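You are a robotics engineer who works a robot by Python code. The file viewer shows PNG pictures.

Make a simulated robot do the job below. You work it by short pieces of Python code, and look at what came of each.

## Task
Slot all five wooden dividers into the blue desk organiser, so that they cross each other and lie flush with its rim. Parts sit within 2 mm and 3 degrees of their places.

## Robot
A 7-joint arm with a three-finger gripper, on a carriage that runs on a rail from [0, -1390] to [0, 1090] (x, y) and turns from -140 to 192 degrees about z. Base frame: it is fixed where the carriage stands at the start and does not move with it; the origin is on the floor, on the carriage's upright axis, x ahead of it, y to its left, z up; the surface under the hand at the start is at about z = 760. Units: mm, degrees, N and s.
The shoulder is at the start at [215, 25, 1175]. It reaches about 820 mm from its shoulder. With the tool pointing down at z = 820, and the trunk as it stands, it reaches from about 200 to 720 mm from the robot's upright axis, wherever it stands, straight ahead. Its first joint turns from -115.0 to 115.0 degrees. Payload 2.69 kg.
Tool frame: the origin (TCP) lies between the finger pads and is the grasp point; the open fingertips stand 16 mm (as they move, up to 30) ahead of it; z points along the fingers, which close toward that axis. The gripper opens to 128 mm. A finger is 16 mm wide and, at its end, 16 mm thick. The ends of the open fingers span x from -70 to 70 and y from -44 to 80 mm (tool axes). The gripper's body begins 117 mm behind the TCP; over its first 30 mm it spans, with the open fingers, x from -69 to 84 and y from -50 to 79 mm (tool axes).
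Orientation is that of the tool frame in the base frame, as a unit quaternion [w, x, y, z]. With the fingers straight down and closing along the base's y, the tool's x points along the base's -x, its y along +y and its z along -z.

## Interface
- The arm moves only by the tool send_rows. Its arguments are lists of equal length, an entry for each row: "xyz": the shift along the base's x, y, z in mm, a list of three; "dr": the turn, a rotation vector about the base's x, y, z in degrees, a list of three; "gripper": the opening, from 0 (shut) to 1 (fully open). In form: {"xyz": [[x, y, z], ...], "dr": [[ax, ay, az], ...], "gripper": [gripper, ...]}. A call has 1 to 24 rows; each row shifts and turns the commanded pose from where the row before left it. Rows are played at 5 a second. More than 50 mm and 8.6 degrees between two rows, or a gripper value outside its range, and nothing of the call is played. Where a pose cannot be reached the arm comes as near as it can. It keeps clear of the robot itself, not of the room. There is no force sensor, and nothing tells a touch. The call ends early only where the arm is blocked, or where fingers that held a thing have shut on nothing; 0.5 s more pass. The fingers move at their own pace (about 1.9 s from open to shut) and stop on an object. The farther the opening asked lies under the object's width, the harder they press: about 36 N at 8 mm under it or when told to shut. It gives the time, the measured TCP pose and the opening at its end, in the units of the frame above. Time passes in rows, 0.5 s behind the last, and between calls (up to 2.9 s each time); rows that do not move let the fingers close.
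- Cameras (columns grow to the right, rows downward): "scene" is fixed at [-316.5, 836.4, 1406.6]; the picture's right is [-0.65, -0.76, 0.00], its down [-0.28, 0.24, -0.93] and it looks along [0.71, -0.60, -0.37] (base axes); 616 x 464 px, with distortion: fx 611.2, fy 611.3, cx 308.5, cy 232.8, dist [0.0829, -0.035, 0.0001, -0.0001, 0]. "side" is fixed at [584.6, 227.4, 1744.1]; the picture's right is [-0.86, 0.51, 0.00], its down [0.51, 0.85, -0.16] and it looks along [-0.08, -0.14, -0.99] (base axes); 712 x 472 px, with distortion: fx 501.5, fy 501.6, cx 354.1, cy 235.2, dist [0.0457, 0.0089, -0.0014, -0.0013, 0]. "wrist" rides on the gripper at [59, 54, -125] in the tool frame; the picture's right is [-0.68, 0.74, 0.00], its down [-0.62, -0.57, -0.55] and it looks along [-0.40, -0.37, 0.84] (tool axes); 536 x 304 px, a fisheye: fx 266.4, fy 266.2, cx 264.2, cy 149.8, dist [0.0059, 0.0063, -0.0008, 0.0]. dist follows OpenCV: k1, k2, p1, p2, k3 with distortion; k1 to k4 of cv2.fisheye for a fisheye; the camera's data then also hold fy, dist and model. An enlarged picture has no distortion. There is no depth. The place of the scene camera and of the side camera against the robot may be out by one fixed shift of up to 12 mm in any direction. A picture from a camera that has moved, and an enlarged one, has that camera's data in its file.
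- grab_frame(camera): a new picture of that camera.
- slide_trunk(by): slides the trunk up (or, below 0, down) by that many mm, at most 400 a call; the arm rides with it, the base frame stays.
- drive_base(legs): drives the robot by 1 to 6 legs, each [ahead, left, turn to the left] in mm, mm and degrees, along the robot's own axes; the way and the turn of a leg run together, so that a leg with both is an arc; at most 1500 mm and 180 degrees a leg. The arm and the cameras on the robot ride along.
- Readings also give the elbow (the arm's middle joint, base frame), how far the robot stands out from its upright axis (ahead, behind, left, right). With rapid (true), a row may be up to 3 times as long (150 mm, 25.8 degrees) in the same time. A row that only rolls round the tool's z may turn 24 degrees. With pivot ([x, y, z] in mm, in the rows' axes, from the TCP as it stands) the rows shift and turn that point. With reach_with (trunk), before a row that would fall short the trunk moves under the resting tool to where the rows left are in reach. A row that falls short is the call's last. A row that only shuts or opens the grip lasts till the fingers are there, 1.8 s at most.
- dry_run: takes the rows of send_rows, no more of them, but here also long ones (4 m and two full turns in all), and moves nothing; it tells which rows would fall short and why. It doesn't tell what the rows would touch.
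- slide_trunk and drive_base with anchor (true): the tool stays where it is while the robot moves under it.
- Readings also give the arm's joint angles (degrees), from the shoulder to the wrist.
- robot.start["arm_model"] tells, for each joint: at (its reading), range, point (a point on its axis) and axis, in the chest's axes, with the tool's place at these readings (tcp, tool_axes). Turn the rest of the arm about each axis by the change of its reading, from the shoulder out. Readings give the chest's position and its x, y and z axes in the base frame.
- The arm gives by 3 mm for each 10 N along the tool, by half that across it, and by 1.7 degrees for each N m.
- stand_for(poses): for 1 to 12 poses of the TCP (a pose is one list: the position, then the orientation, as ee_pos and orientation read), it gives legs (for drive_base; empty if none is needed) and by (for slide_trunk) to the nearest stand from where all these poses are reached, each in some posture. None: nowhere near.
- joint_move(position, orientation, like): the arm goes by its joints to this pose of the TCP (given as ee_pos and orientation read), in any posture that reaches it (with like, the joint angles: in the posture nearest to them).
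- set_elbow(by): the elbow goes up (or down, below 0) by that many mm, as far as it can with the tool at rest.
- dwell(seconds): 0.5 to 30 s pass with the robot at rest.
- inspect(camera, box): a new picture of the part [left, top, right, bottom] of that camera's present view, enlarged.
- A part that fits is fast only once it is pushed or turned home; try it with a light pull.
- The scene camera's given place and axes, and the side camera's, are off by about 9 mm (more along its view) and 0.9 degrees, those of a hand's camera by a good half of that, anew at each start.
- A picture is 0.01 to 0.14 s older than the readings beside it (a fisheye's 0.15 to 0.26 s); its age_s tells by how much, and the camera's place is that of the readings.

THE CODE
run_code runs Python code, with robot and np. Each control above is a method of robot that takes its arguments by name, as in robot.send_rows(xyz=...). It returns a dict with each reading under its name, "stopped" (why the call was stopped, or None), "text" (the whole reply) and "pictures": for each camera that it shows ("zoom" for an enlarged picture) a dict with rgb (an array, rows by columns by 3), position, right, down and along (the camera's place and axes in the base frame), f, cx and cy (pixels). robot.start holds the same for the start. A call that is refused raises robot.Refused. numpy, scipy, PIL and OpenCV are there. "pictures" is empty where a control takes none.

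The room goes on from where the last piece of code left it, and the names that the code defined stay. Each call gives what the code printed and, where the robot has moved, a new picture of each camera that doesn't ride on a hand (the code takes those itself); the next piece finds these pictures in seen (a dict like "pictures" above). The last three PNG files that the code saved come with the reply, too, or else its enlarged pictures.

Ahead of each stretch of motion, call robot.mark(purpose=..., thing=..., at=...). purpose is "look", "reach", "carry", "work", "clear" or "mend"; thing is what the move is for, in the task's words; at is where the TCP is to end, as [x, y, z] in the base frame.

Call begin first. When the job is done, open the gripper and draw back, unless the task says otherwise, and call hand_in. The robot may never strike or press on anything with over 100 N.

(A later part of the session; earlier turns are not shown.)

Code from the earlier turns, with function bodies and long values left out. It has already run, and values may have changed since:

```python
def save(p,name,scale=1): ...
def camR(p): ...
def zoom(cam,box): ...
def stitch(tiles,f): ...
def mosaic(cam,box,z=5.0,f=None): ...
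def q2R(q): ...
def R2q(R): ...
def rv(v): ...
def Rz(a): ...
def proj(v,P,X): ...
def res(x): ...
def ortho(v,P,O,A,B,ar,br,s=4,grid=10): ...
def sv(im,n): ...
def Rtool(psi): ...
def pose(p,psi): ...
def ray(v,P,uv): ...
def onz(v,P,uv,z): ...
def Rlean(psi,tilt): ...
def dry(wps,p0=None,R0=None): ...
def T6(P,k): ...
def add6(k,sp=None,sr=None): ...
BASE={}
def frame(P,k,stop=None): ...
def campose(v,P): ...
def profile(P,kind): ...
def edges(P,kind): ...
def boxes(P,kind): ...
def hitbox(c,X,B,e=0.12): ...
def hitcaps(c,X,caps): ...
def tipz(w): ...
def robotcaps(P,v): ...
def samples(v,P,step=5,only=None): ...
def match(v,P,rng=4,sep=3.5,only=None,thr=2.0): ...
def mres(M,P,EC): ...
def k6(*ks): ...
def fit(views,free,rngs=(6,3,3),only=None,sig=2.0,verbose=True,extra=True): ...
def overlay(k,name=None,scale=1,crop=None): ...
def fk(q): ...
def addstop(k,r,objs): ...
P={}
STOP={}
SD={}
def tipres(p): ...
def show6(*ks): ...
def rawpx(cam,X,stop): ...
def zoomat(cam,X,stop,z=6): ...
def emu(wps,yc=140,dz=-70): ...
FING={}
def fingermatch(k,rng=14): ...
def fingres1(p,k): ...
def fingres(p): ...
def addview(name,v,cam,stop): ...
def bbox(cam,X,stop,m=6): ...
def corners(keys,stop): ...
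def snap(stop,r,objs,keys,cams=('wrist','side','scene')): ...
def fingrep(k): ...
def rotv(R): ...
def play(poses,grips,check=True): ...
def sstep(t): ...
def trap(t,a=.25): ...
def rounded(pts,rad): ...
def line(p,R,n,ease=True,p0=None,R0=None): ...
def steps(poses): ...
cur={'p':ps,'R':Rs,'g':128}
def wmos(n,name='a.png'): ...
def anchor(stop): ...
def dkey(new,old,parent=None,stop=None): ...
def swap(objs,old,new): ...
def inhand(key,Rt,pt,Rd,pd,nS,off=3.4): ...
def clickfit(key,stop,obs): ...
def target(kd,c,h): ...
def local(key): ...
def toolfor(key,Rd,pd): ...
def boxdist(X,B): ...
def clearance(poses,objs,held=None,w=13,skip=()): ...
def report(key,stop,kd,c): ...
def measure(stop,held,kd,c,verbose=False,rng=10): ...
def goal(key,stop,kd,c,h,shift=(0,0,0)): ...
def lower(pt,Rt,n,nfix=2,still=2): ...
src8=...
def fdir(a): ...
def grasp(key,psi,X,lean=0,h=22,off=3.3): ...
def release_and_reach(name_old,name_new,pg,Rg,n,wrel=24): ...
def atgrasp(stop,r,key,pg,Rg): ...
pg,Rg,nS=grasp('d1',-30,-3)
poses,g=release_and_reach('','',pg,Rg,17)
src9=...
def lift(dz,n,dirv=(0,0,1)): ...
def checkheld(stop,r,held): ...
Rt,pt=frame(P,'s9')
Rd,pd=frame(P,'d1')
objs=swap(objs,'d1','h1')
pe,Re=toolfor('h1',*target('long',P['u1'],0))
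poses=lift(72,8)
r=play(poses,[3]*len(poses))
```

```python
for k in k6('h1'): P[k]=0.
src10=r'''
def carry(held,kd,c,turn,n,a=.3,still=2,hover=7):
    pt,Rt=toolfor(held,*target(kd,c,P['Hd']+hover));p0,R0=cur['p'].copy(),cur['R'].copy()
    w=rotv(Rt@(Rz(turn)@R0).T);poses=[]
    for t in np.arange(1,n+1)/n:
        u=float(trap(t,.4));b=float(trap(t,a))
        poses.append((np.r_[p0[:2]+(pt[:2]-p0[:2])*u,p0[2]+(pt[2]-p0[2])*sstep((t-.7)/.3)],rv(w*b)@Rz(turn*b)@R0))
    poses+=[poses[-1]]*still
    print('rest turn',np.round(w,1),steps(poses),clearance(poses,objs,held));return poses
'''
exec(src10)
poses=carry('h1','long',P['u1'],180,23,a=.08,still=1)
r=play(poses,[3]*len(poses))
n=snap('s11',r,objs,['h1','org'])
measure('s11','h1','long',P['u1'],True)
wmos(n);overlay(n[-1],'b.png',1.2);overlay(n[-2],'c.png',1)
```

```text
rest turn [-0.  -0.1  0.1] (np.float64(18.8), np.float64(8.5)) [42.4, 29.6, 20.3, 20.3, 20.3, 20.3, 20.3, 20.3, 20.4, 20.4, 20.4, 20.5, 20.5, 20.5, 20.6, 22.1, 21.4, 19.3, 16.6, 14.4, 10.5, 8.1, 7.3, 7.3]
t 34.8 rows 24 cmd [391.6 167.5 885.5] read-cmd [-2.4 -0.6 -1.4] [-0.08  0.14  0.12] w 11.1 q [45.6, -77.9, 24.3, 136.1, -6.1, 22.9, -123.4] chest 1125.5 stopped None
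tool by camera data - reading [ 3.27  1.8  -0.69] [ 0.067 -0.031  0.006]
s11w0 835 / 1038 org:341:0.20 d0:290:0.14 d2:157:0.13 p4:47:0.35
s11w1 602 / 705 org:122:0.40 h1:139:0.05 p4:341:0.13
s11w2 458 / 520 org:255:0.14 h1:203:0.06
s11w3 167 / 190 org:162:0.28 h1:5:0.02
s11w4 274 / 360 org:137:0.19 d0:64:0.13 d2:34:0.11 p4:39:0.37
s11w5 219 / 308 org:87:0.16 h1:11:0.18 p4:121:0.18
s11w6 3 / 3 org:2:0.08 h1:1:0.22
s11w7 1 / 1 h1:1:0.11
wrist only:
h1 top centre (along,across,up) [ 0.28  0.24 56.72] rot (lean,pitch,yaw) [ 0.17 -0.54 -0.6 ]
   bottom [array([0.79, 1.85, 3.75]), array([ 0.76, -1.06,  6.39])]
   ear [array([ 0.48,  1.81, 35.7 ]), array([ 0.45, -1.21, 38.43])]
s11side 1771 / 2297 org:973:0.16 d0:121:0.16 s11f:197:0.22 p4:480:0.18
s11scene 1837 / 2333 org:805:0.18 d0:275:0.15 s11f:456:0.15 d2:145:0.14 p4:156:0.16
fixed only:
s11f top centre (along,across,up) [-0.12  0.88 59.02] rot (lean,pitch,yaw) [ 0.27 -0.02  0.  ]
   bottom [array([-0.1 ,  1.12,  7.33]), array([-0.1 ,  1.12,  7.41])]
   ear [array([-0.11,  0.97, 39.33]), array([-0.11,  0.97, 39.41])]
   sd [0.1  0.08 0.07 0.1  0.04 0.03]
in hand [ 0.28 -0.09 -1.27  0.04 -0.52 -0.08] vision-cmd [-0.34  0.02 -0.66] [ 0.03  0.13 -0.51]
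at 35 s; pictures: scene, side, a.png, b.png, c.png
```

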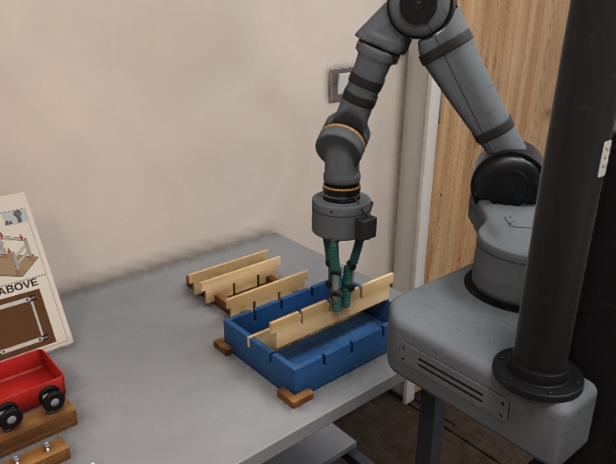

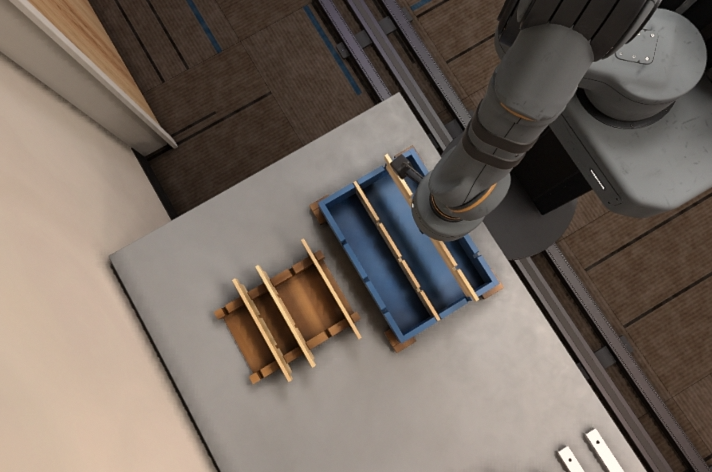

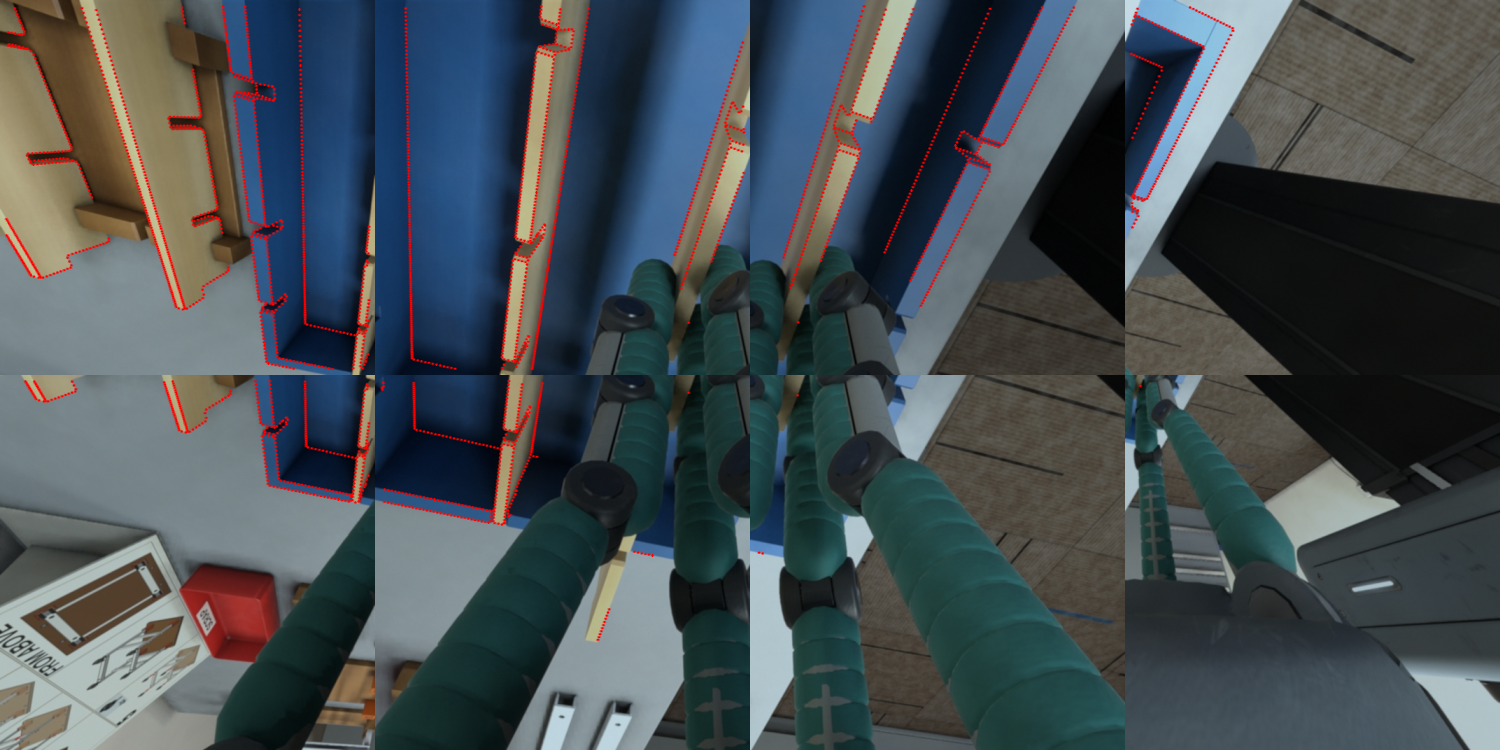

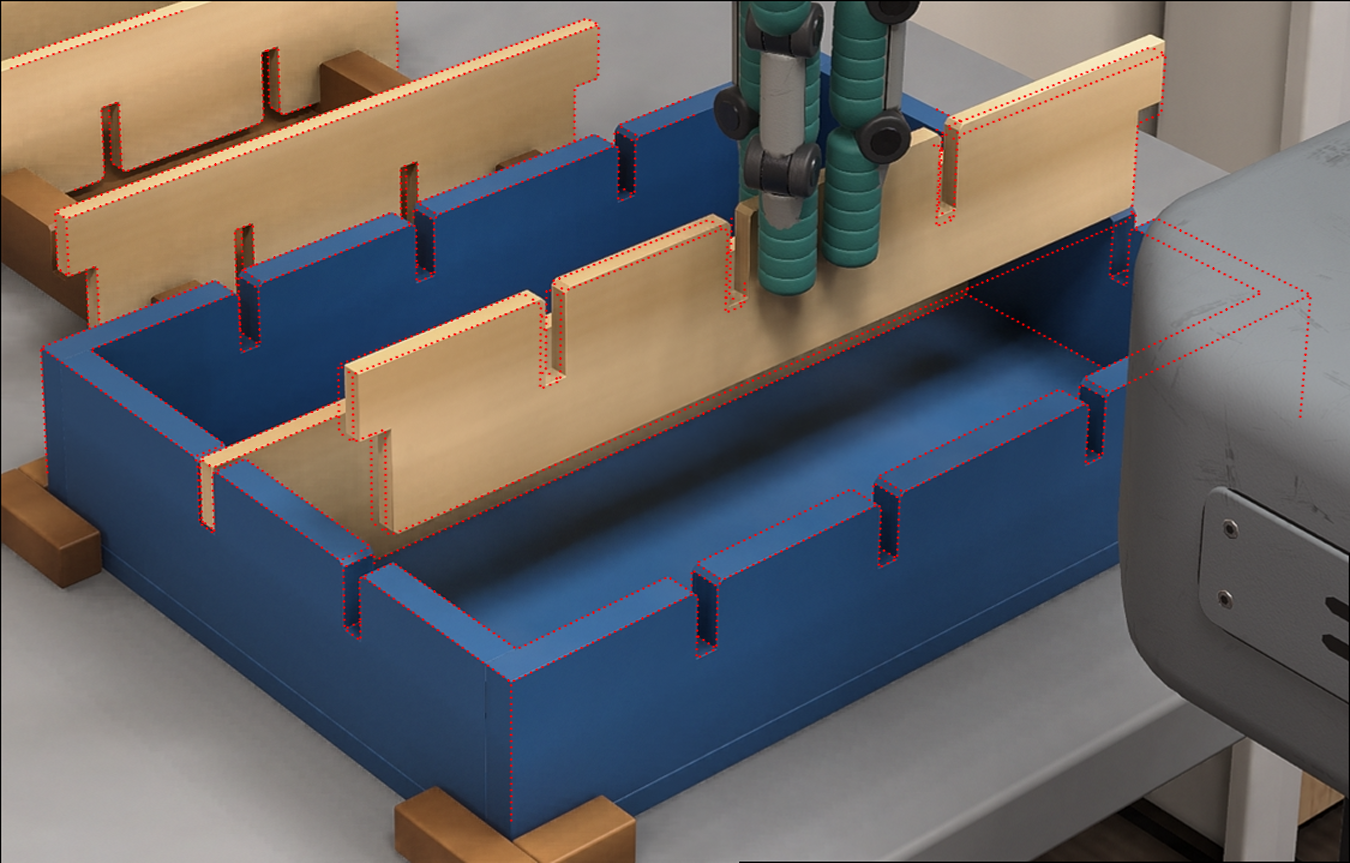

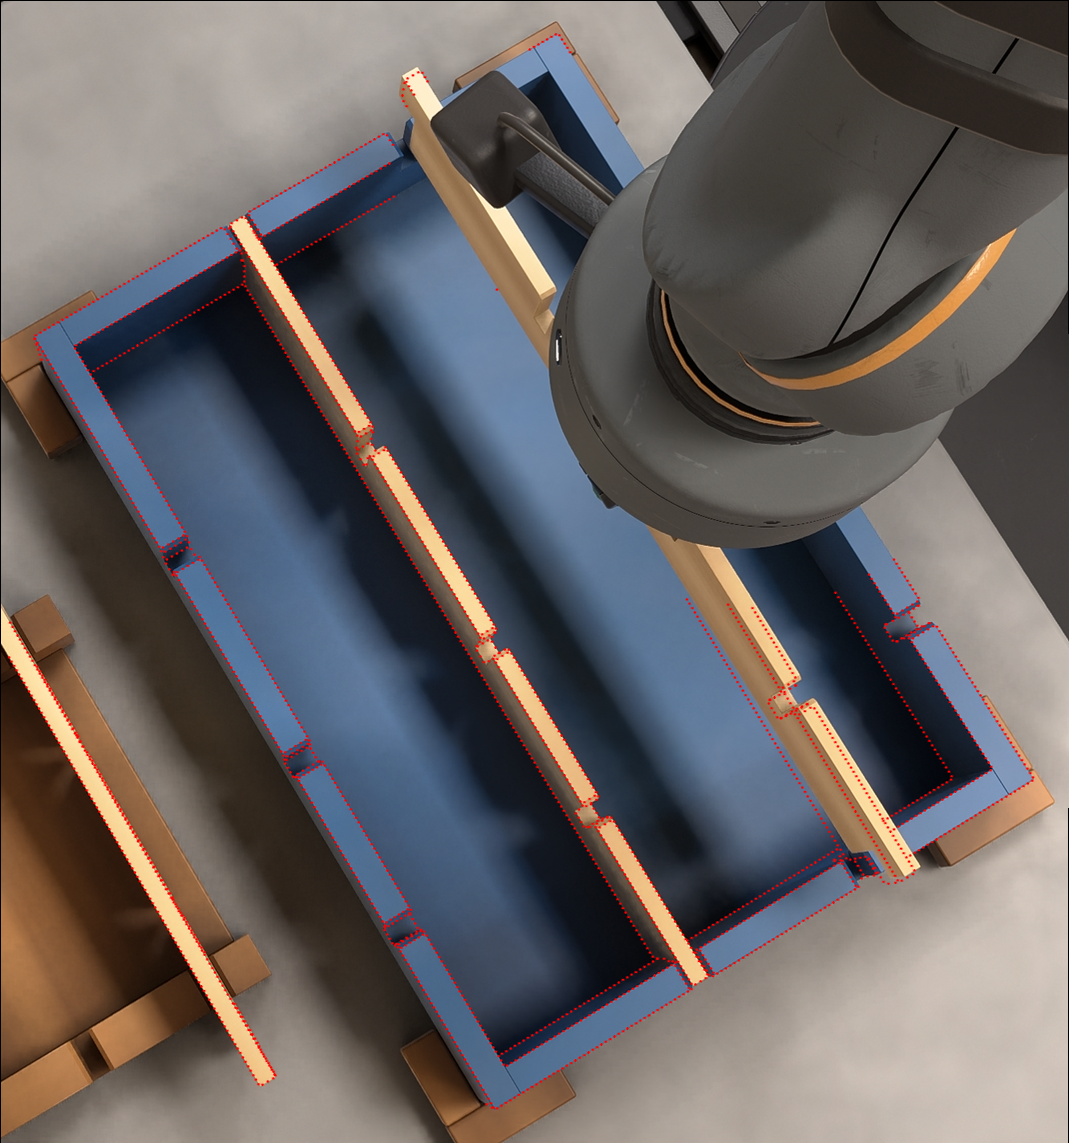

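```python
src11=r'''
def measure2(stop,r,held,kd,c,h,wrist=False,rng=10):
    fk_=stop+'f';BASE[fk_]=(None,*target(kd,c,h));add6(fk_,5,5)
    n=snap(stop,r,swap(objs,held,fk_),[fk_,'org'],cams=('wrist','side','scene') if wrist else('side','scene'))
    fit(n[-2:],k6(fk_),rngs=(rng,6,3,3),extra=False)
    report(fk_,stop,kd,c);print('   sd',np.round([SD[k] for k in k6(fk_)],2))
    overlay(n[-1],'b.png',1.2);overlay(n[-2],'c.png',1)
    if wrist:
        wk=stop+'w';dkey(wk,fk_);STOP[stop]['objs']=swap(objs,held,wk)
        fit(n[:8],k6(stop),rngs=(10,5,3),extra=False,only=[k for k,_ in objs if k!=held],verbose=False)
        fit(n[:8],k6(stop,wk),rngs=(8,4,3),extra=False,verbose=False);report(wk,stop,kd,c)
        print('vision-cmd',np.round(frame(P,stop)[1]-cur['p'],2),np.round(rotv(frame(P,stop)[0]@cur['R'].T),2));wmos(n)
'''
exec(src11)
pt,Rt=goal('s11f','s11','long',P['u1'],P['eh']+3.5)
poses=lower(pt,Rt,7)
r=play(poses,[3]*len(poses))
measure2('s12',r,'h1','long',P['u1'],P['eh']+3.5)
```

```text
t 36.7 rows 9 cmd [392.5 167.6 849.6] read-cmd [-0.3  0.1 -0.1] [-0.21 -0.15  0.01] w 11.1 q [46.5, -79.3, 32.0, 136.4, -5.7, 13.1, -118.3] chest 1125.5 stopped None
s12side 1814 / 2335 org:1021:0.16 d0:121:0.16 s12f:193:0.19 p4:479:0.15
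s12scene 1841 / 2388 org:791:0.19 d0:274:0.16 s12f:413:0.12 d2:134:0.14 p4:229:0.27
s12f top centre (along,across,up) [ 0.47 -0.65 22.81] rot (lean,pitch,yaw) [-0.23  0.11  0.02]
   bottom [array([  0.37,  -0.9 , -28.58]), array([  0.37,  -0.81, -29.11])]
   ear [array([ 0.44, -0.78,  3.43]), array([ 0.43, -0.68,  2.88])]
   sd [0.1  0.07 0.07 0.1  0.04 0.03]
at 37 s; pictures: scene, side, b.png, c.png
```

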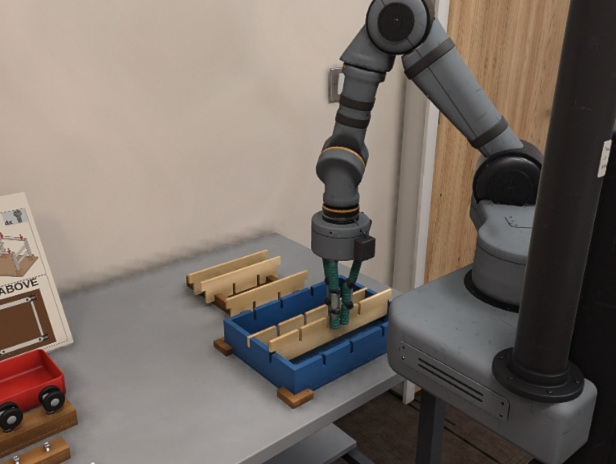

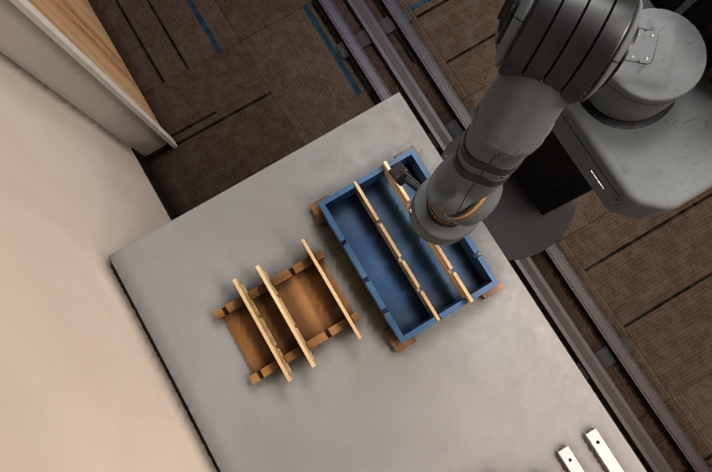

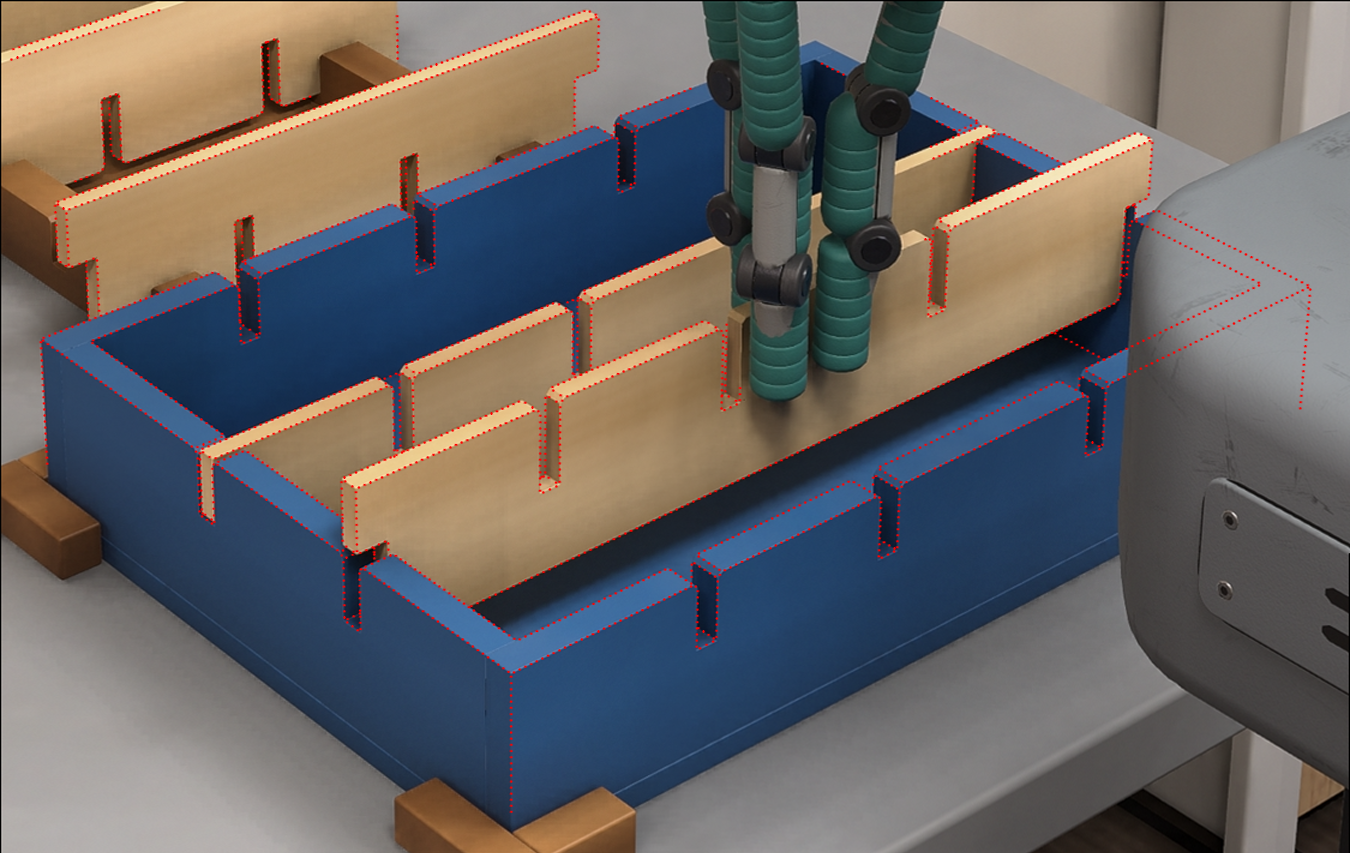

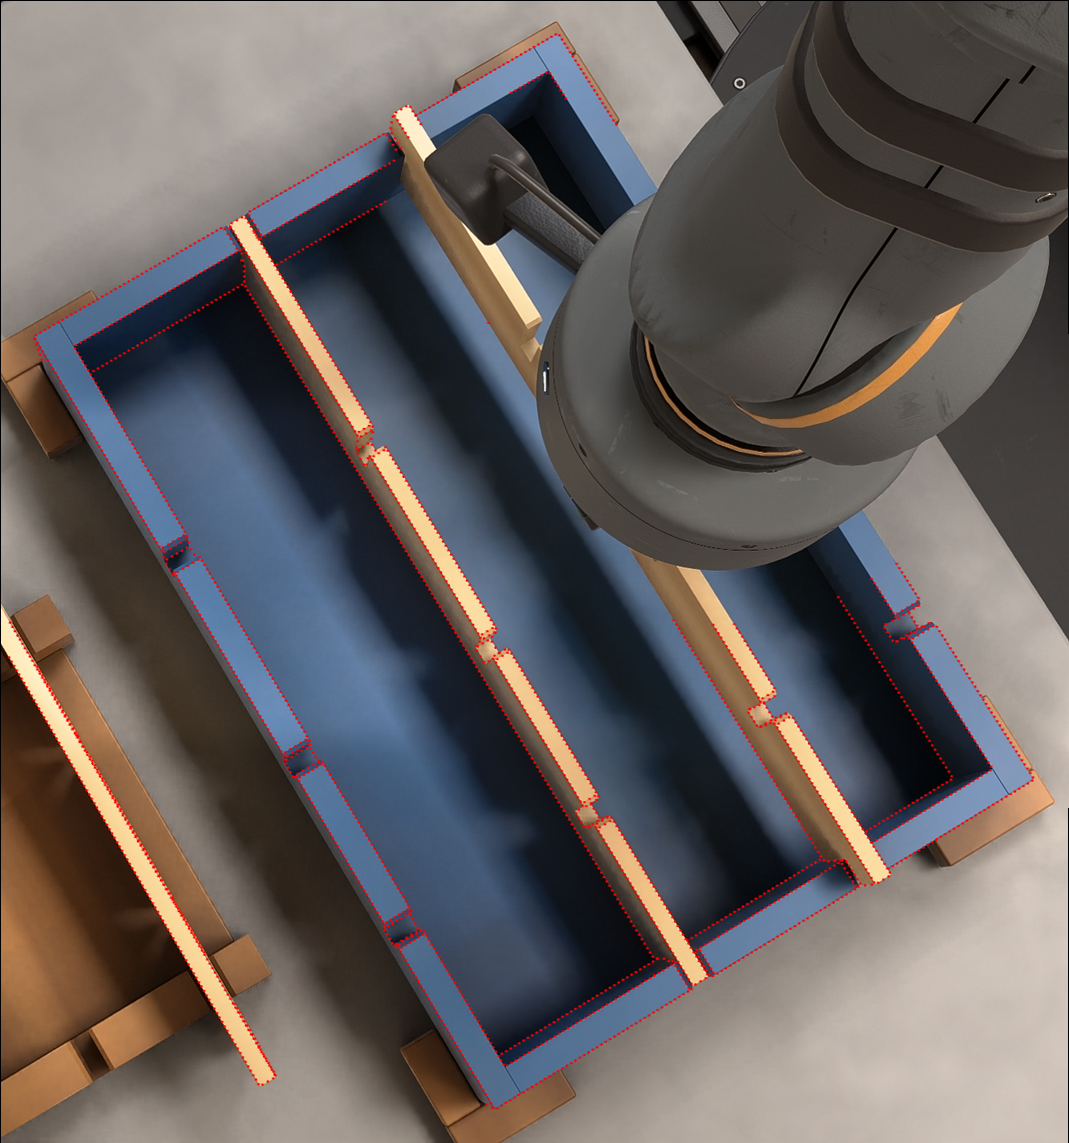

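```python
pt,Rt=goal('s12f','s12','long',P['u1'],-2.5,(0.1,-.15,0))
robot.mark(purpose='work',thing='second long wooden divider, pressed into the organiser',at=[float(a) for a in pt])
poses=lower(pt,Rt,7,nfix=1,still=1)
r=play(poses,[3]*len(poses))
measure2('s13',r,'h1','long',P['u1'],0,rng=6)
fit(STOP['s13']['views'],k6('p4'),rngs=(4,3),extra=False,verbose=False);report('p4',None,'long',P['u2'])
```

```text
t 38.4 rows 8 cmd [392.  167.2 824.3] read-cmd [ 0.3 -0.2  1.9] [-0.15 -0.18 -0.08] w 11.1 q [47.1, -79.4, 37.3, 135.6, -2.7, 8.1, -119.1] chest 1125.6 stopped None
s13side 1819 / 2365 org:1056:0.15 d0:121:0.16 s13f:163:0.11 p4:479:0.15
s13scene 1715 / 2272 org:802:0.17 d0:275:0.16 s13f:258:0.14 d2:134:0.15 p4:246:0.28
s13f top centre (along,across,up) [-0.05 -0.27 -0.11] rot (lean,pitch,yaw) [0.03 0.01 0.  ]
   bottom [array([-5.000e-02, -2.500e-01, -5.175e+01]), array([-5.000e-02, -2.500e-01, -5.178e+01])]
   ear [array([ -0.05,  -0.27, -19.75]), array([ -0.05,  -0.26, -19.78])]
   sd [0.12 0.09 0.09 0.13 0.05 0.04]
p4 top centre (along,across,up) [-0.14  0.1  -0.07] rot (lean,pitch,yaw) [-0.03 -0.   -0.13]
   bottom [array([ -0.14,   0.39, -51.73]), array([ -0.14,  -0.24, -51.72])]
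   ear [array([ -0.14,   0.42, -19.73]), array([ -0.14,  -0.23, -19.72])]
at 38 s; pictures: scene, side, b.png, c.png
```

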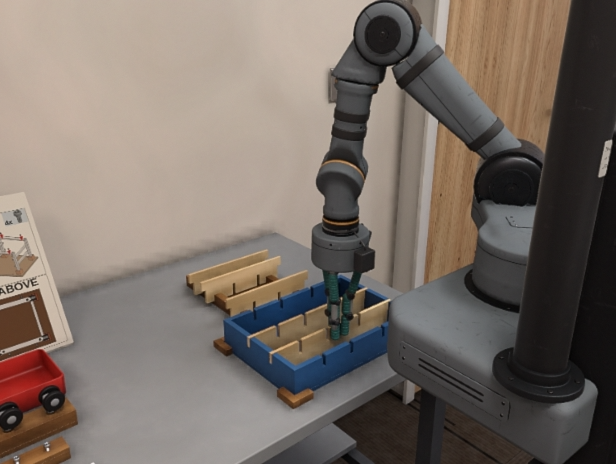

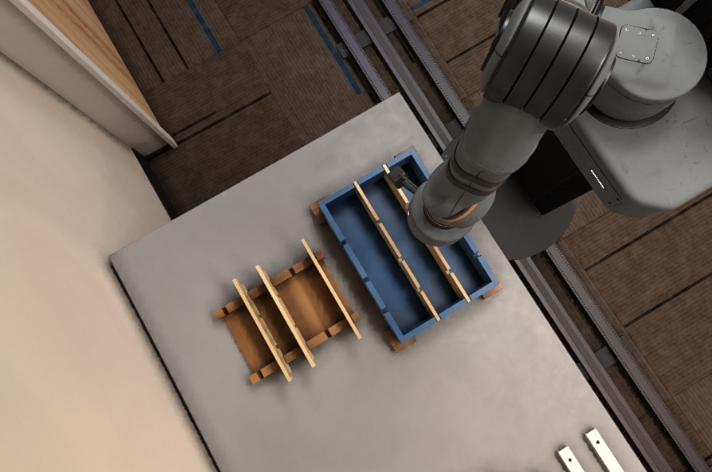

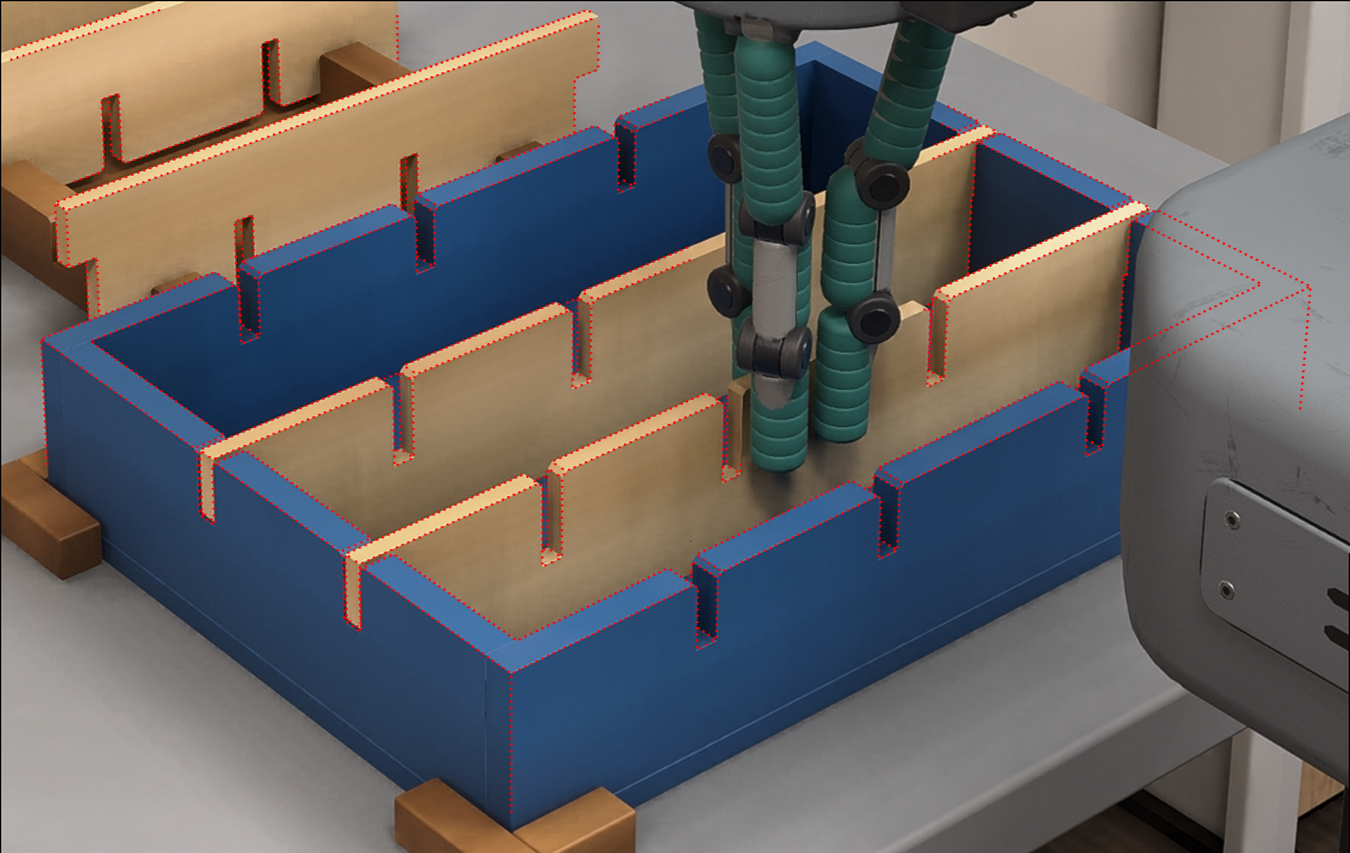

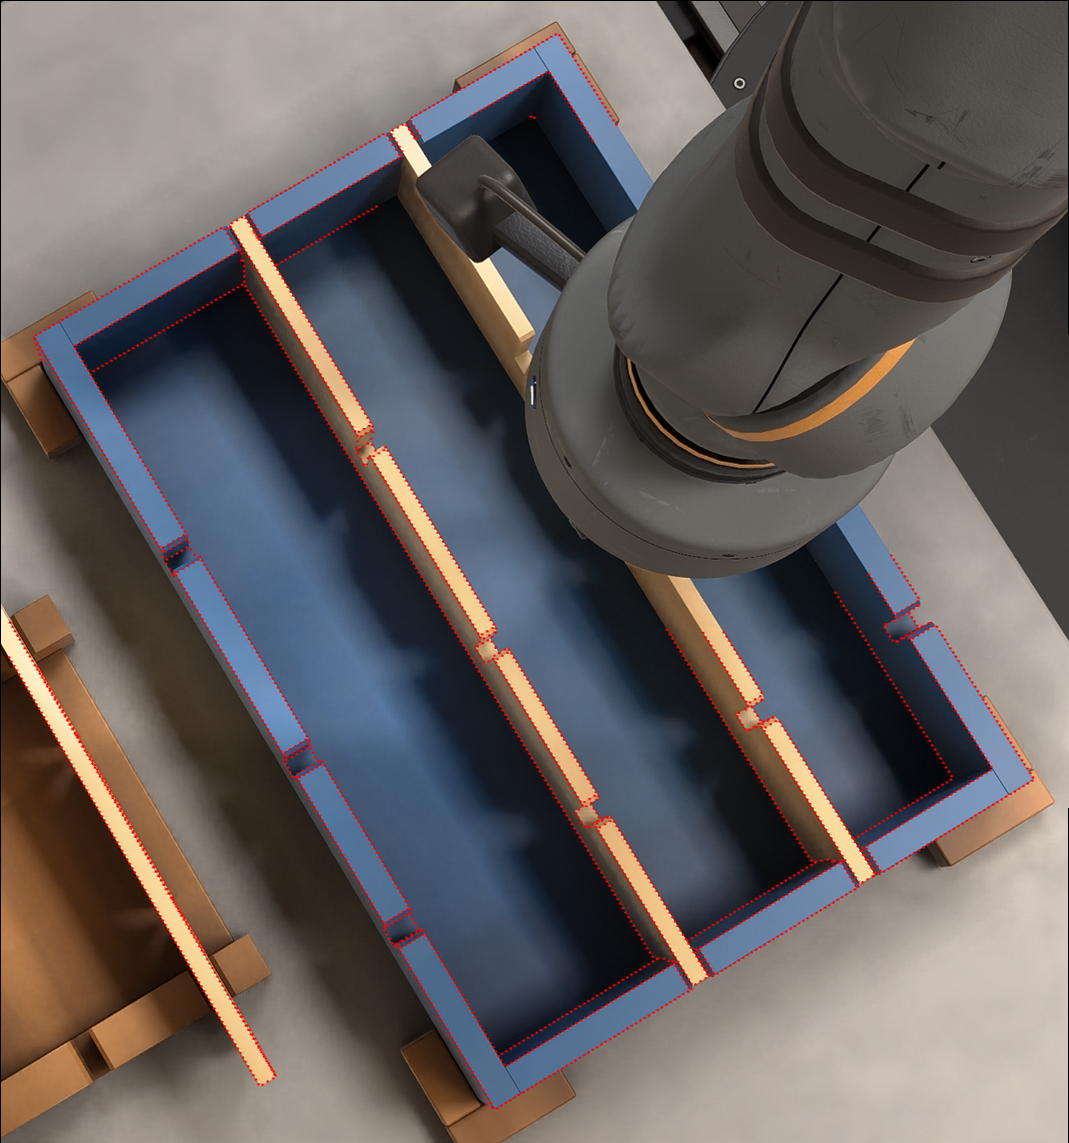

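```python
dkey('p1','s13f');objs=swap(objs,'h1','p1')
pg,Rg,nS=grasp('d2',150,-7.5);print(pg,Rg@nS)
poses,g=release_and_reach('','',pg,Rg,18)
robot.mark(purpose='clear',thing='second long wooden divider',at=[float(a) for a in cur['p']])
play(poses[:1],g[:1])
robot.mark(purpose='reach',thing='first short wooden divider',at=[float(a) for a in pg])
r=play(poses[1:],g[1:])
atgrasp('s14',r,'d2',pg,Rg)
```

```text
[691.88536757 162.22525185 828.77726982] [1.00000000e+00 6.03185579e-16 0.00000000e+00]
(np.float64(36.7), np.float64(0.0)) [2.1, 2.1, 2.1, 2.1, 6.5, 20.0, 32.9, 36.9, 37.2, 37.7, 36.5, 37.0, 37.4, 33.3, 18.7, 6.5, 6.5, 6.5, 6.5, 6.5]
t 39.2 rows 1 cmd [392.  167.2 824.3] read-cmd [ 0.1 -0.4 -1. ] [-0.12 -0.07 -0.08] w 24.4 q [47.2, -79.6, 37.7, 135.6, -2.7, 7.6, -118.8] chest 1125.4 stopped None
t 43.1 rows 19 cmd [691.9 162.2 828.8] read-cmd [ 0.3 -0.5  0. ] [-0.31 -0.27 -0.02] w 41.1 q [18.1, -26.7, 65.3, 59.6, -17.8, 64.4, -158.9] chest 1125.5 stopped None
tool by camera data - reading [ 2.49  2.12 -2.59] [0.154 0.11  0.026]
vision-plan [0.37 0.25 1.74] [-0.05 -0.03  0.  ]
s14scene [(0, -1, -0.4), (0, 1, 0.4), (1, -1, -0.0), (1, 1, -0.0), (2, 1, 3.24)]
at 43 s; pictures: scene, side, a.png, b.png
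```

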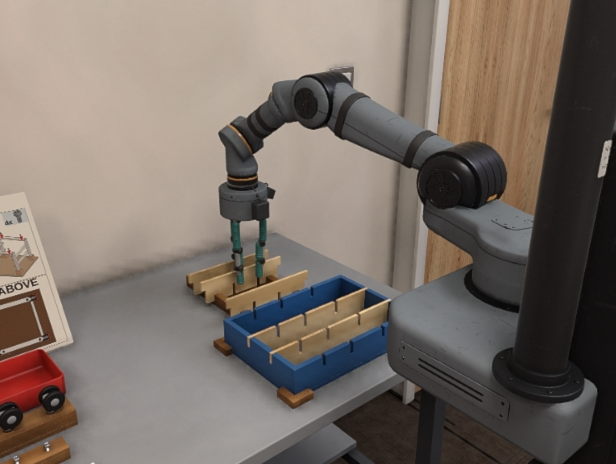

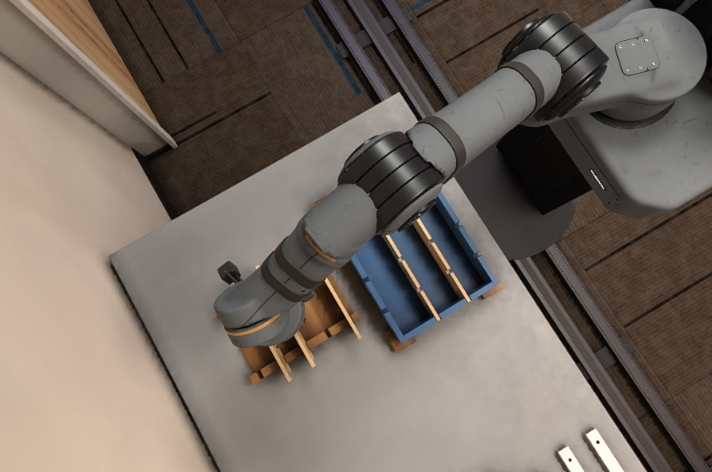

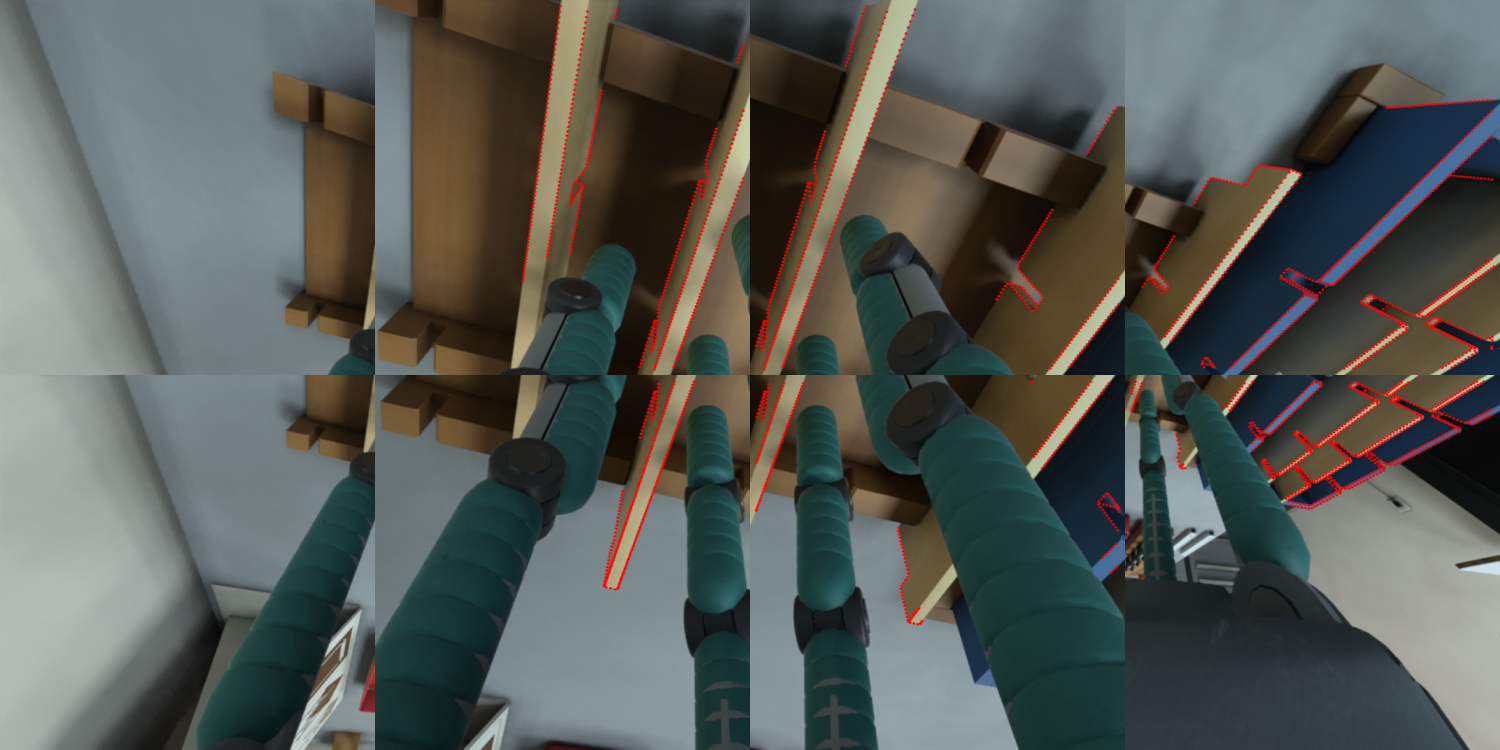

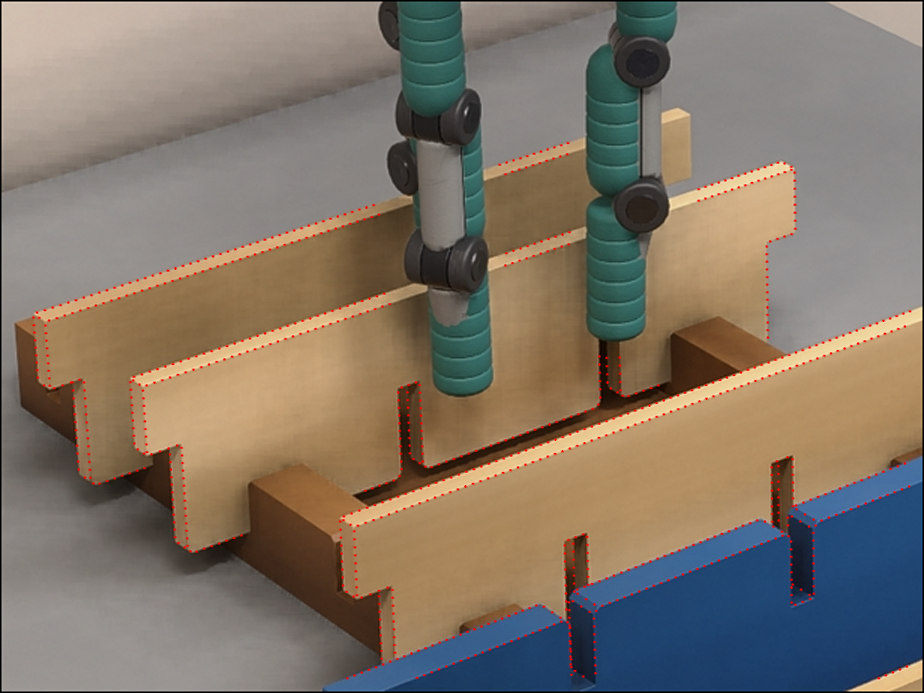

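```python
src12=r'''
def liftcarry(held,kd,c,turn,n=22,hover=8,still=2,top=76):
    pt,Rt=toolfor(held,*target(kd,c,P['Hd']+hover));p0,R0=cur['p'].copy(),cur['R'].copy()
    up=p0-R0[:,2]*top
    f=rounded([p0,up,[pt[0],pt[1],up[2]],pt],[(24,40),(50,12)])
    Ltot=np.linalg.norm(np.diff([f(u) for u in np.linspace(0,1,300)],axis=0),axis=1).sum()
    ts=np.arange(1,n+1)/n;us=trap(ts,.4);ta=np.interp(56/Ltot,us,ts)
    w=rotv(Rt@(Rz(turn)@R0).T);poses=[]
    for t,u in zip(ts,us):
        b=float(trap((t-ta)/(.96-ta),.2));poses.append((f(u),rv(w*b)@Rz(turn*b)@R0))
    poses+=[poses[-1]]*still;cl=clearance(poses,objs,held)
    print('rest turn',np.round(w,1),steps(poses),cl)
    assert np.linalg.norm(w)<8 and min(cl)>6 and steps(poses)[1]<=8.6
    return poses
def take(old,new,nS):
    Rd,pd=frame(P,old);inhand(new,cur['R'],cur['p'],Rd,pd,nS,3.3)
    return swap(objs,old,new)
'''
exec(src12)
cur['p']=cur['p']+[.37,.25,.6]
objs=take('d2','h2',nS)
poses=liftcarry('h2','short',P['v1'],-90)
r=play([(cur['p'],cur['R'])],[3]);assert 10<r['grip_width']<13
robot.mark(purpose='carry',thing='first short wooden divider',at=[float(a) for a in toolfor('h2',*target('short',P['v1'],0))[0]])
r=play(poses,[3]*len(poses))
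measure2('s15',r,'h2','short',P['v1'],P['Hd']+8,wrist=True)
```

```text
rest turn [ 0. -0. -0.] (np.float64(26.1), np.float64(7.5)) [25.4, 25.4, 25.4, 25.4, 26.3, 33.0, 44.7, 57.4, 31.9, 24.3, 24.3, 24.3, 24.3, 24.3, 26.2, 26.2, 25.3, 23.4, 19.9, 14.1, 9.7, 8.2, 8.2, 8.2]
t 44.3 rows 1 cmd [692.3 162.5 829.4] read-cmd [ 0.  -0.8 -0.8] [-0.31 -0.27 -0.02] w 11.2 q [18.1, -26.7, 65.3, 59.6, -17.7, 64.4, -158.9] chest 1125.4 stopped None
t 49.2 rows 24 cmd [427.7 113.1 887.2] read-cmd [-1.3 -1.7 -0.8] [-0.07  0.36  0.03] w 11.2 q [41.7, -58.9, 24.0, 135.8, -6.2, 23.8, -48.8] chest 1125.1 stopped None
tool by camera data - reading [ 1.03  0.3  -1.19] [-0.079 -0.12   0.056]
s15side 1882 / 2452 org:990:0.15 d0:121:0.17 p1:253:0.15 s15f:117:0.15 p4:401:0.10
s15scene 1944 / 2639 org:735:0.17 d0:274:0.12 p1:275:0.15 s15f:251:0.15 d3:141:0.14 p4:268:0.21
s15f top centre (along,across,up) [-0.7  -1.   60.01] rot (lean,pitch,yaw) [0.08 0.13 0.09]
   bottom [array([-0.82, -1.09,  8.57]), array([-0.82, -0.78,  8.15])]
   ear [array([-0.74, -1.14, 40.58]), array([-0.75, -0.82, 40.14])]
   sd [0.18 0.14 0.13 0.13 0.08 0.09]
s15w top centre (along,across,up) [-0.28 -0.65 58.17] rot (lean,pitch,yaw) [-0.14  0.09  0.17]
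   bottom [array([-0.35, -1.05,  6.65]), array([-0.36, -0.5 ,  6.37])]
   ear [array([-0.31, -0.99, 38.66]), array([-0.31, -0.41, 38.37])]
vision-cmd [-0.87 -0.51 -0.44] [-0.11  0.09  0.11]
at 49 s; pictures: scene, side, b.png, c.png, a.png
```

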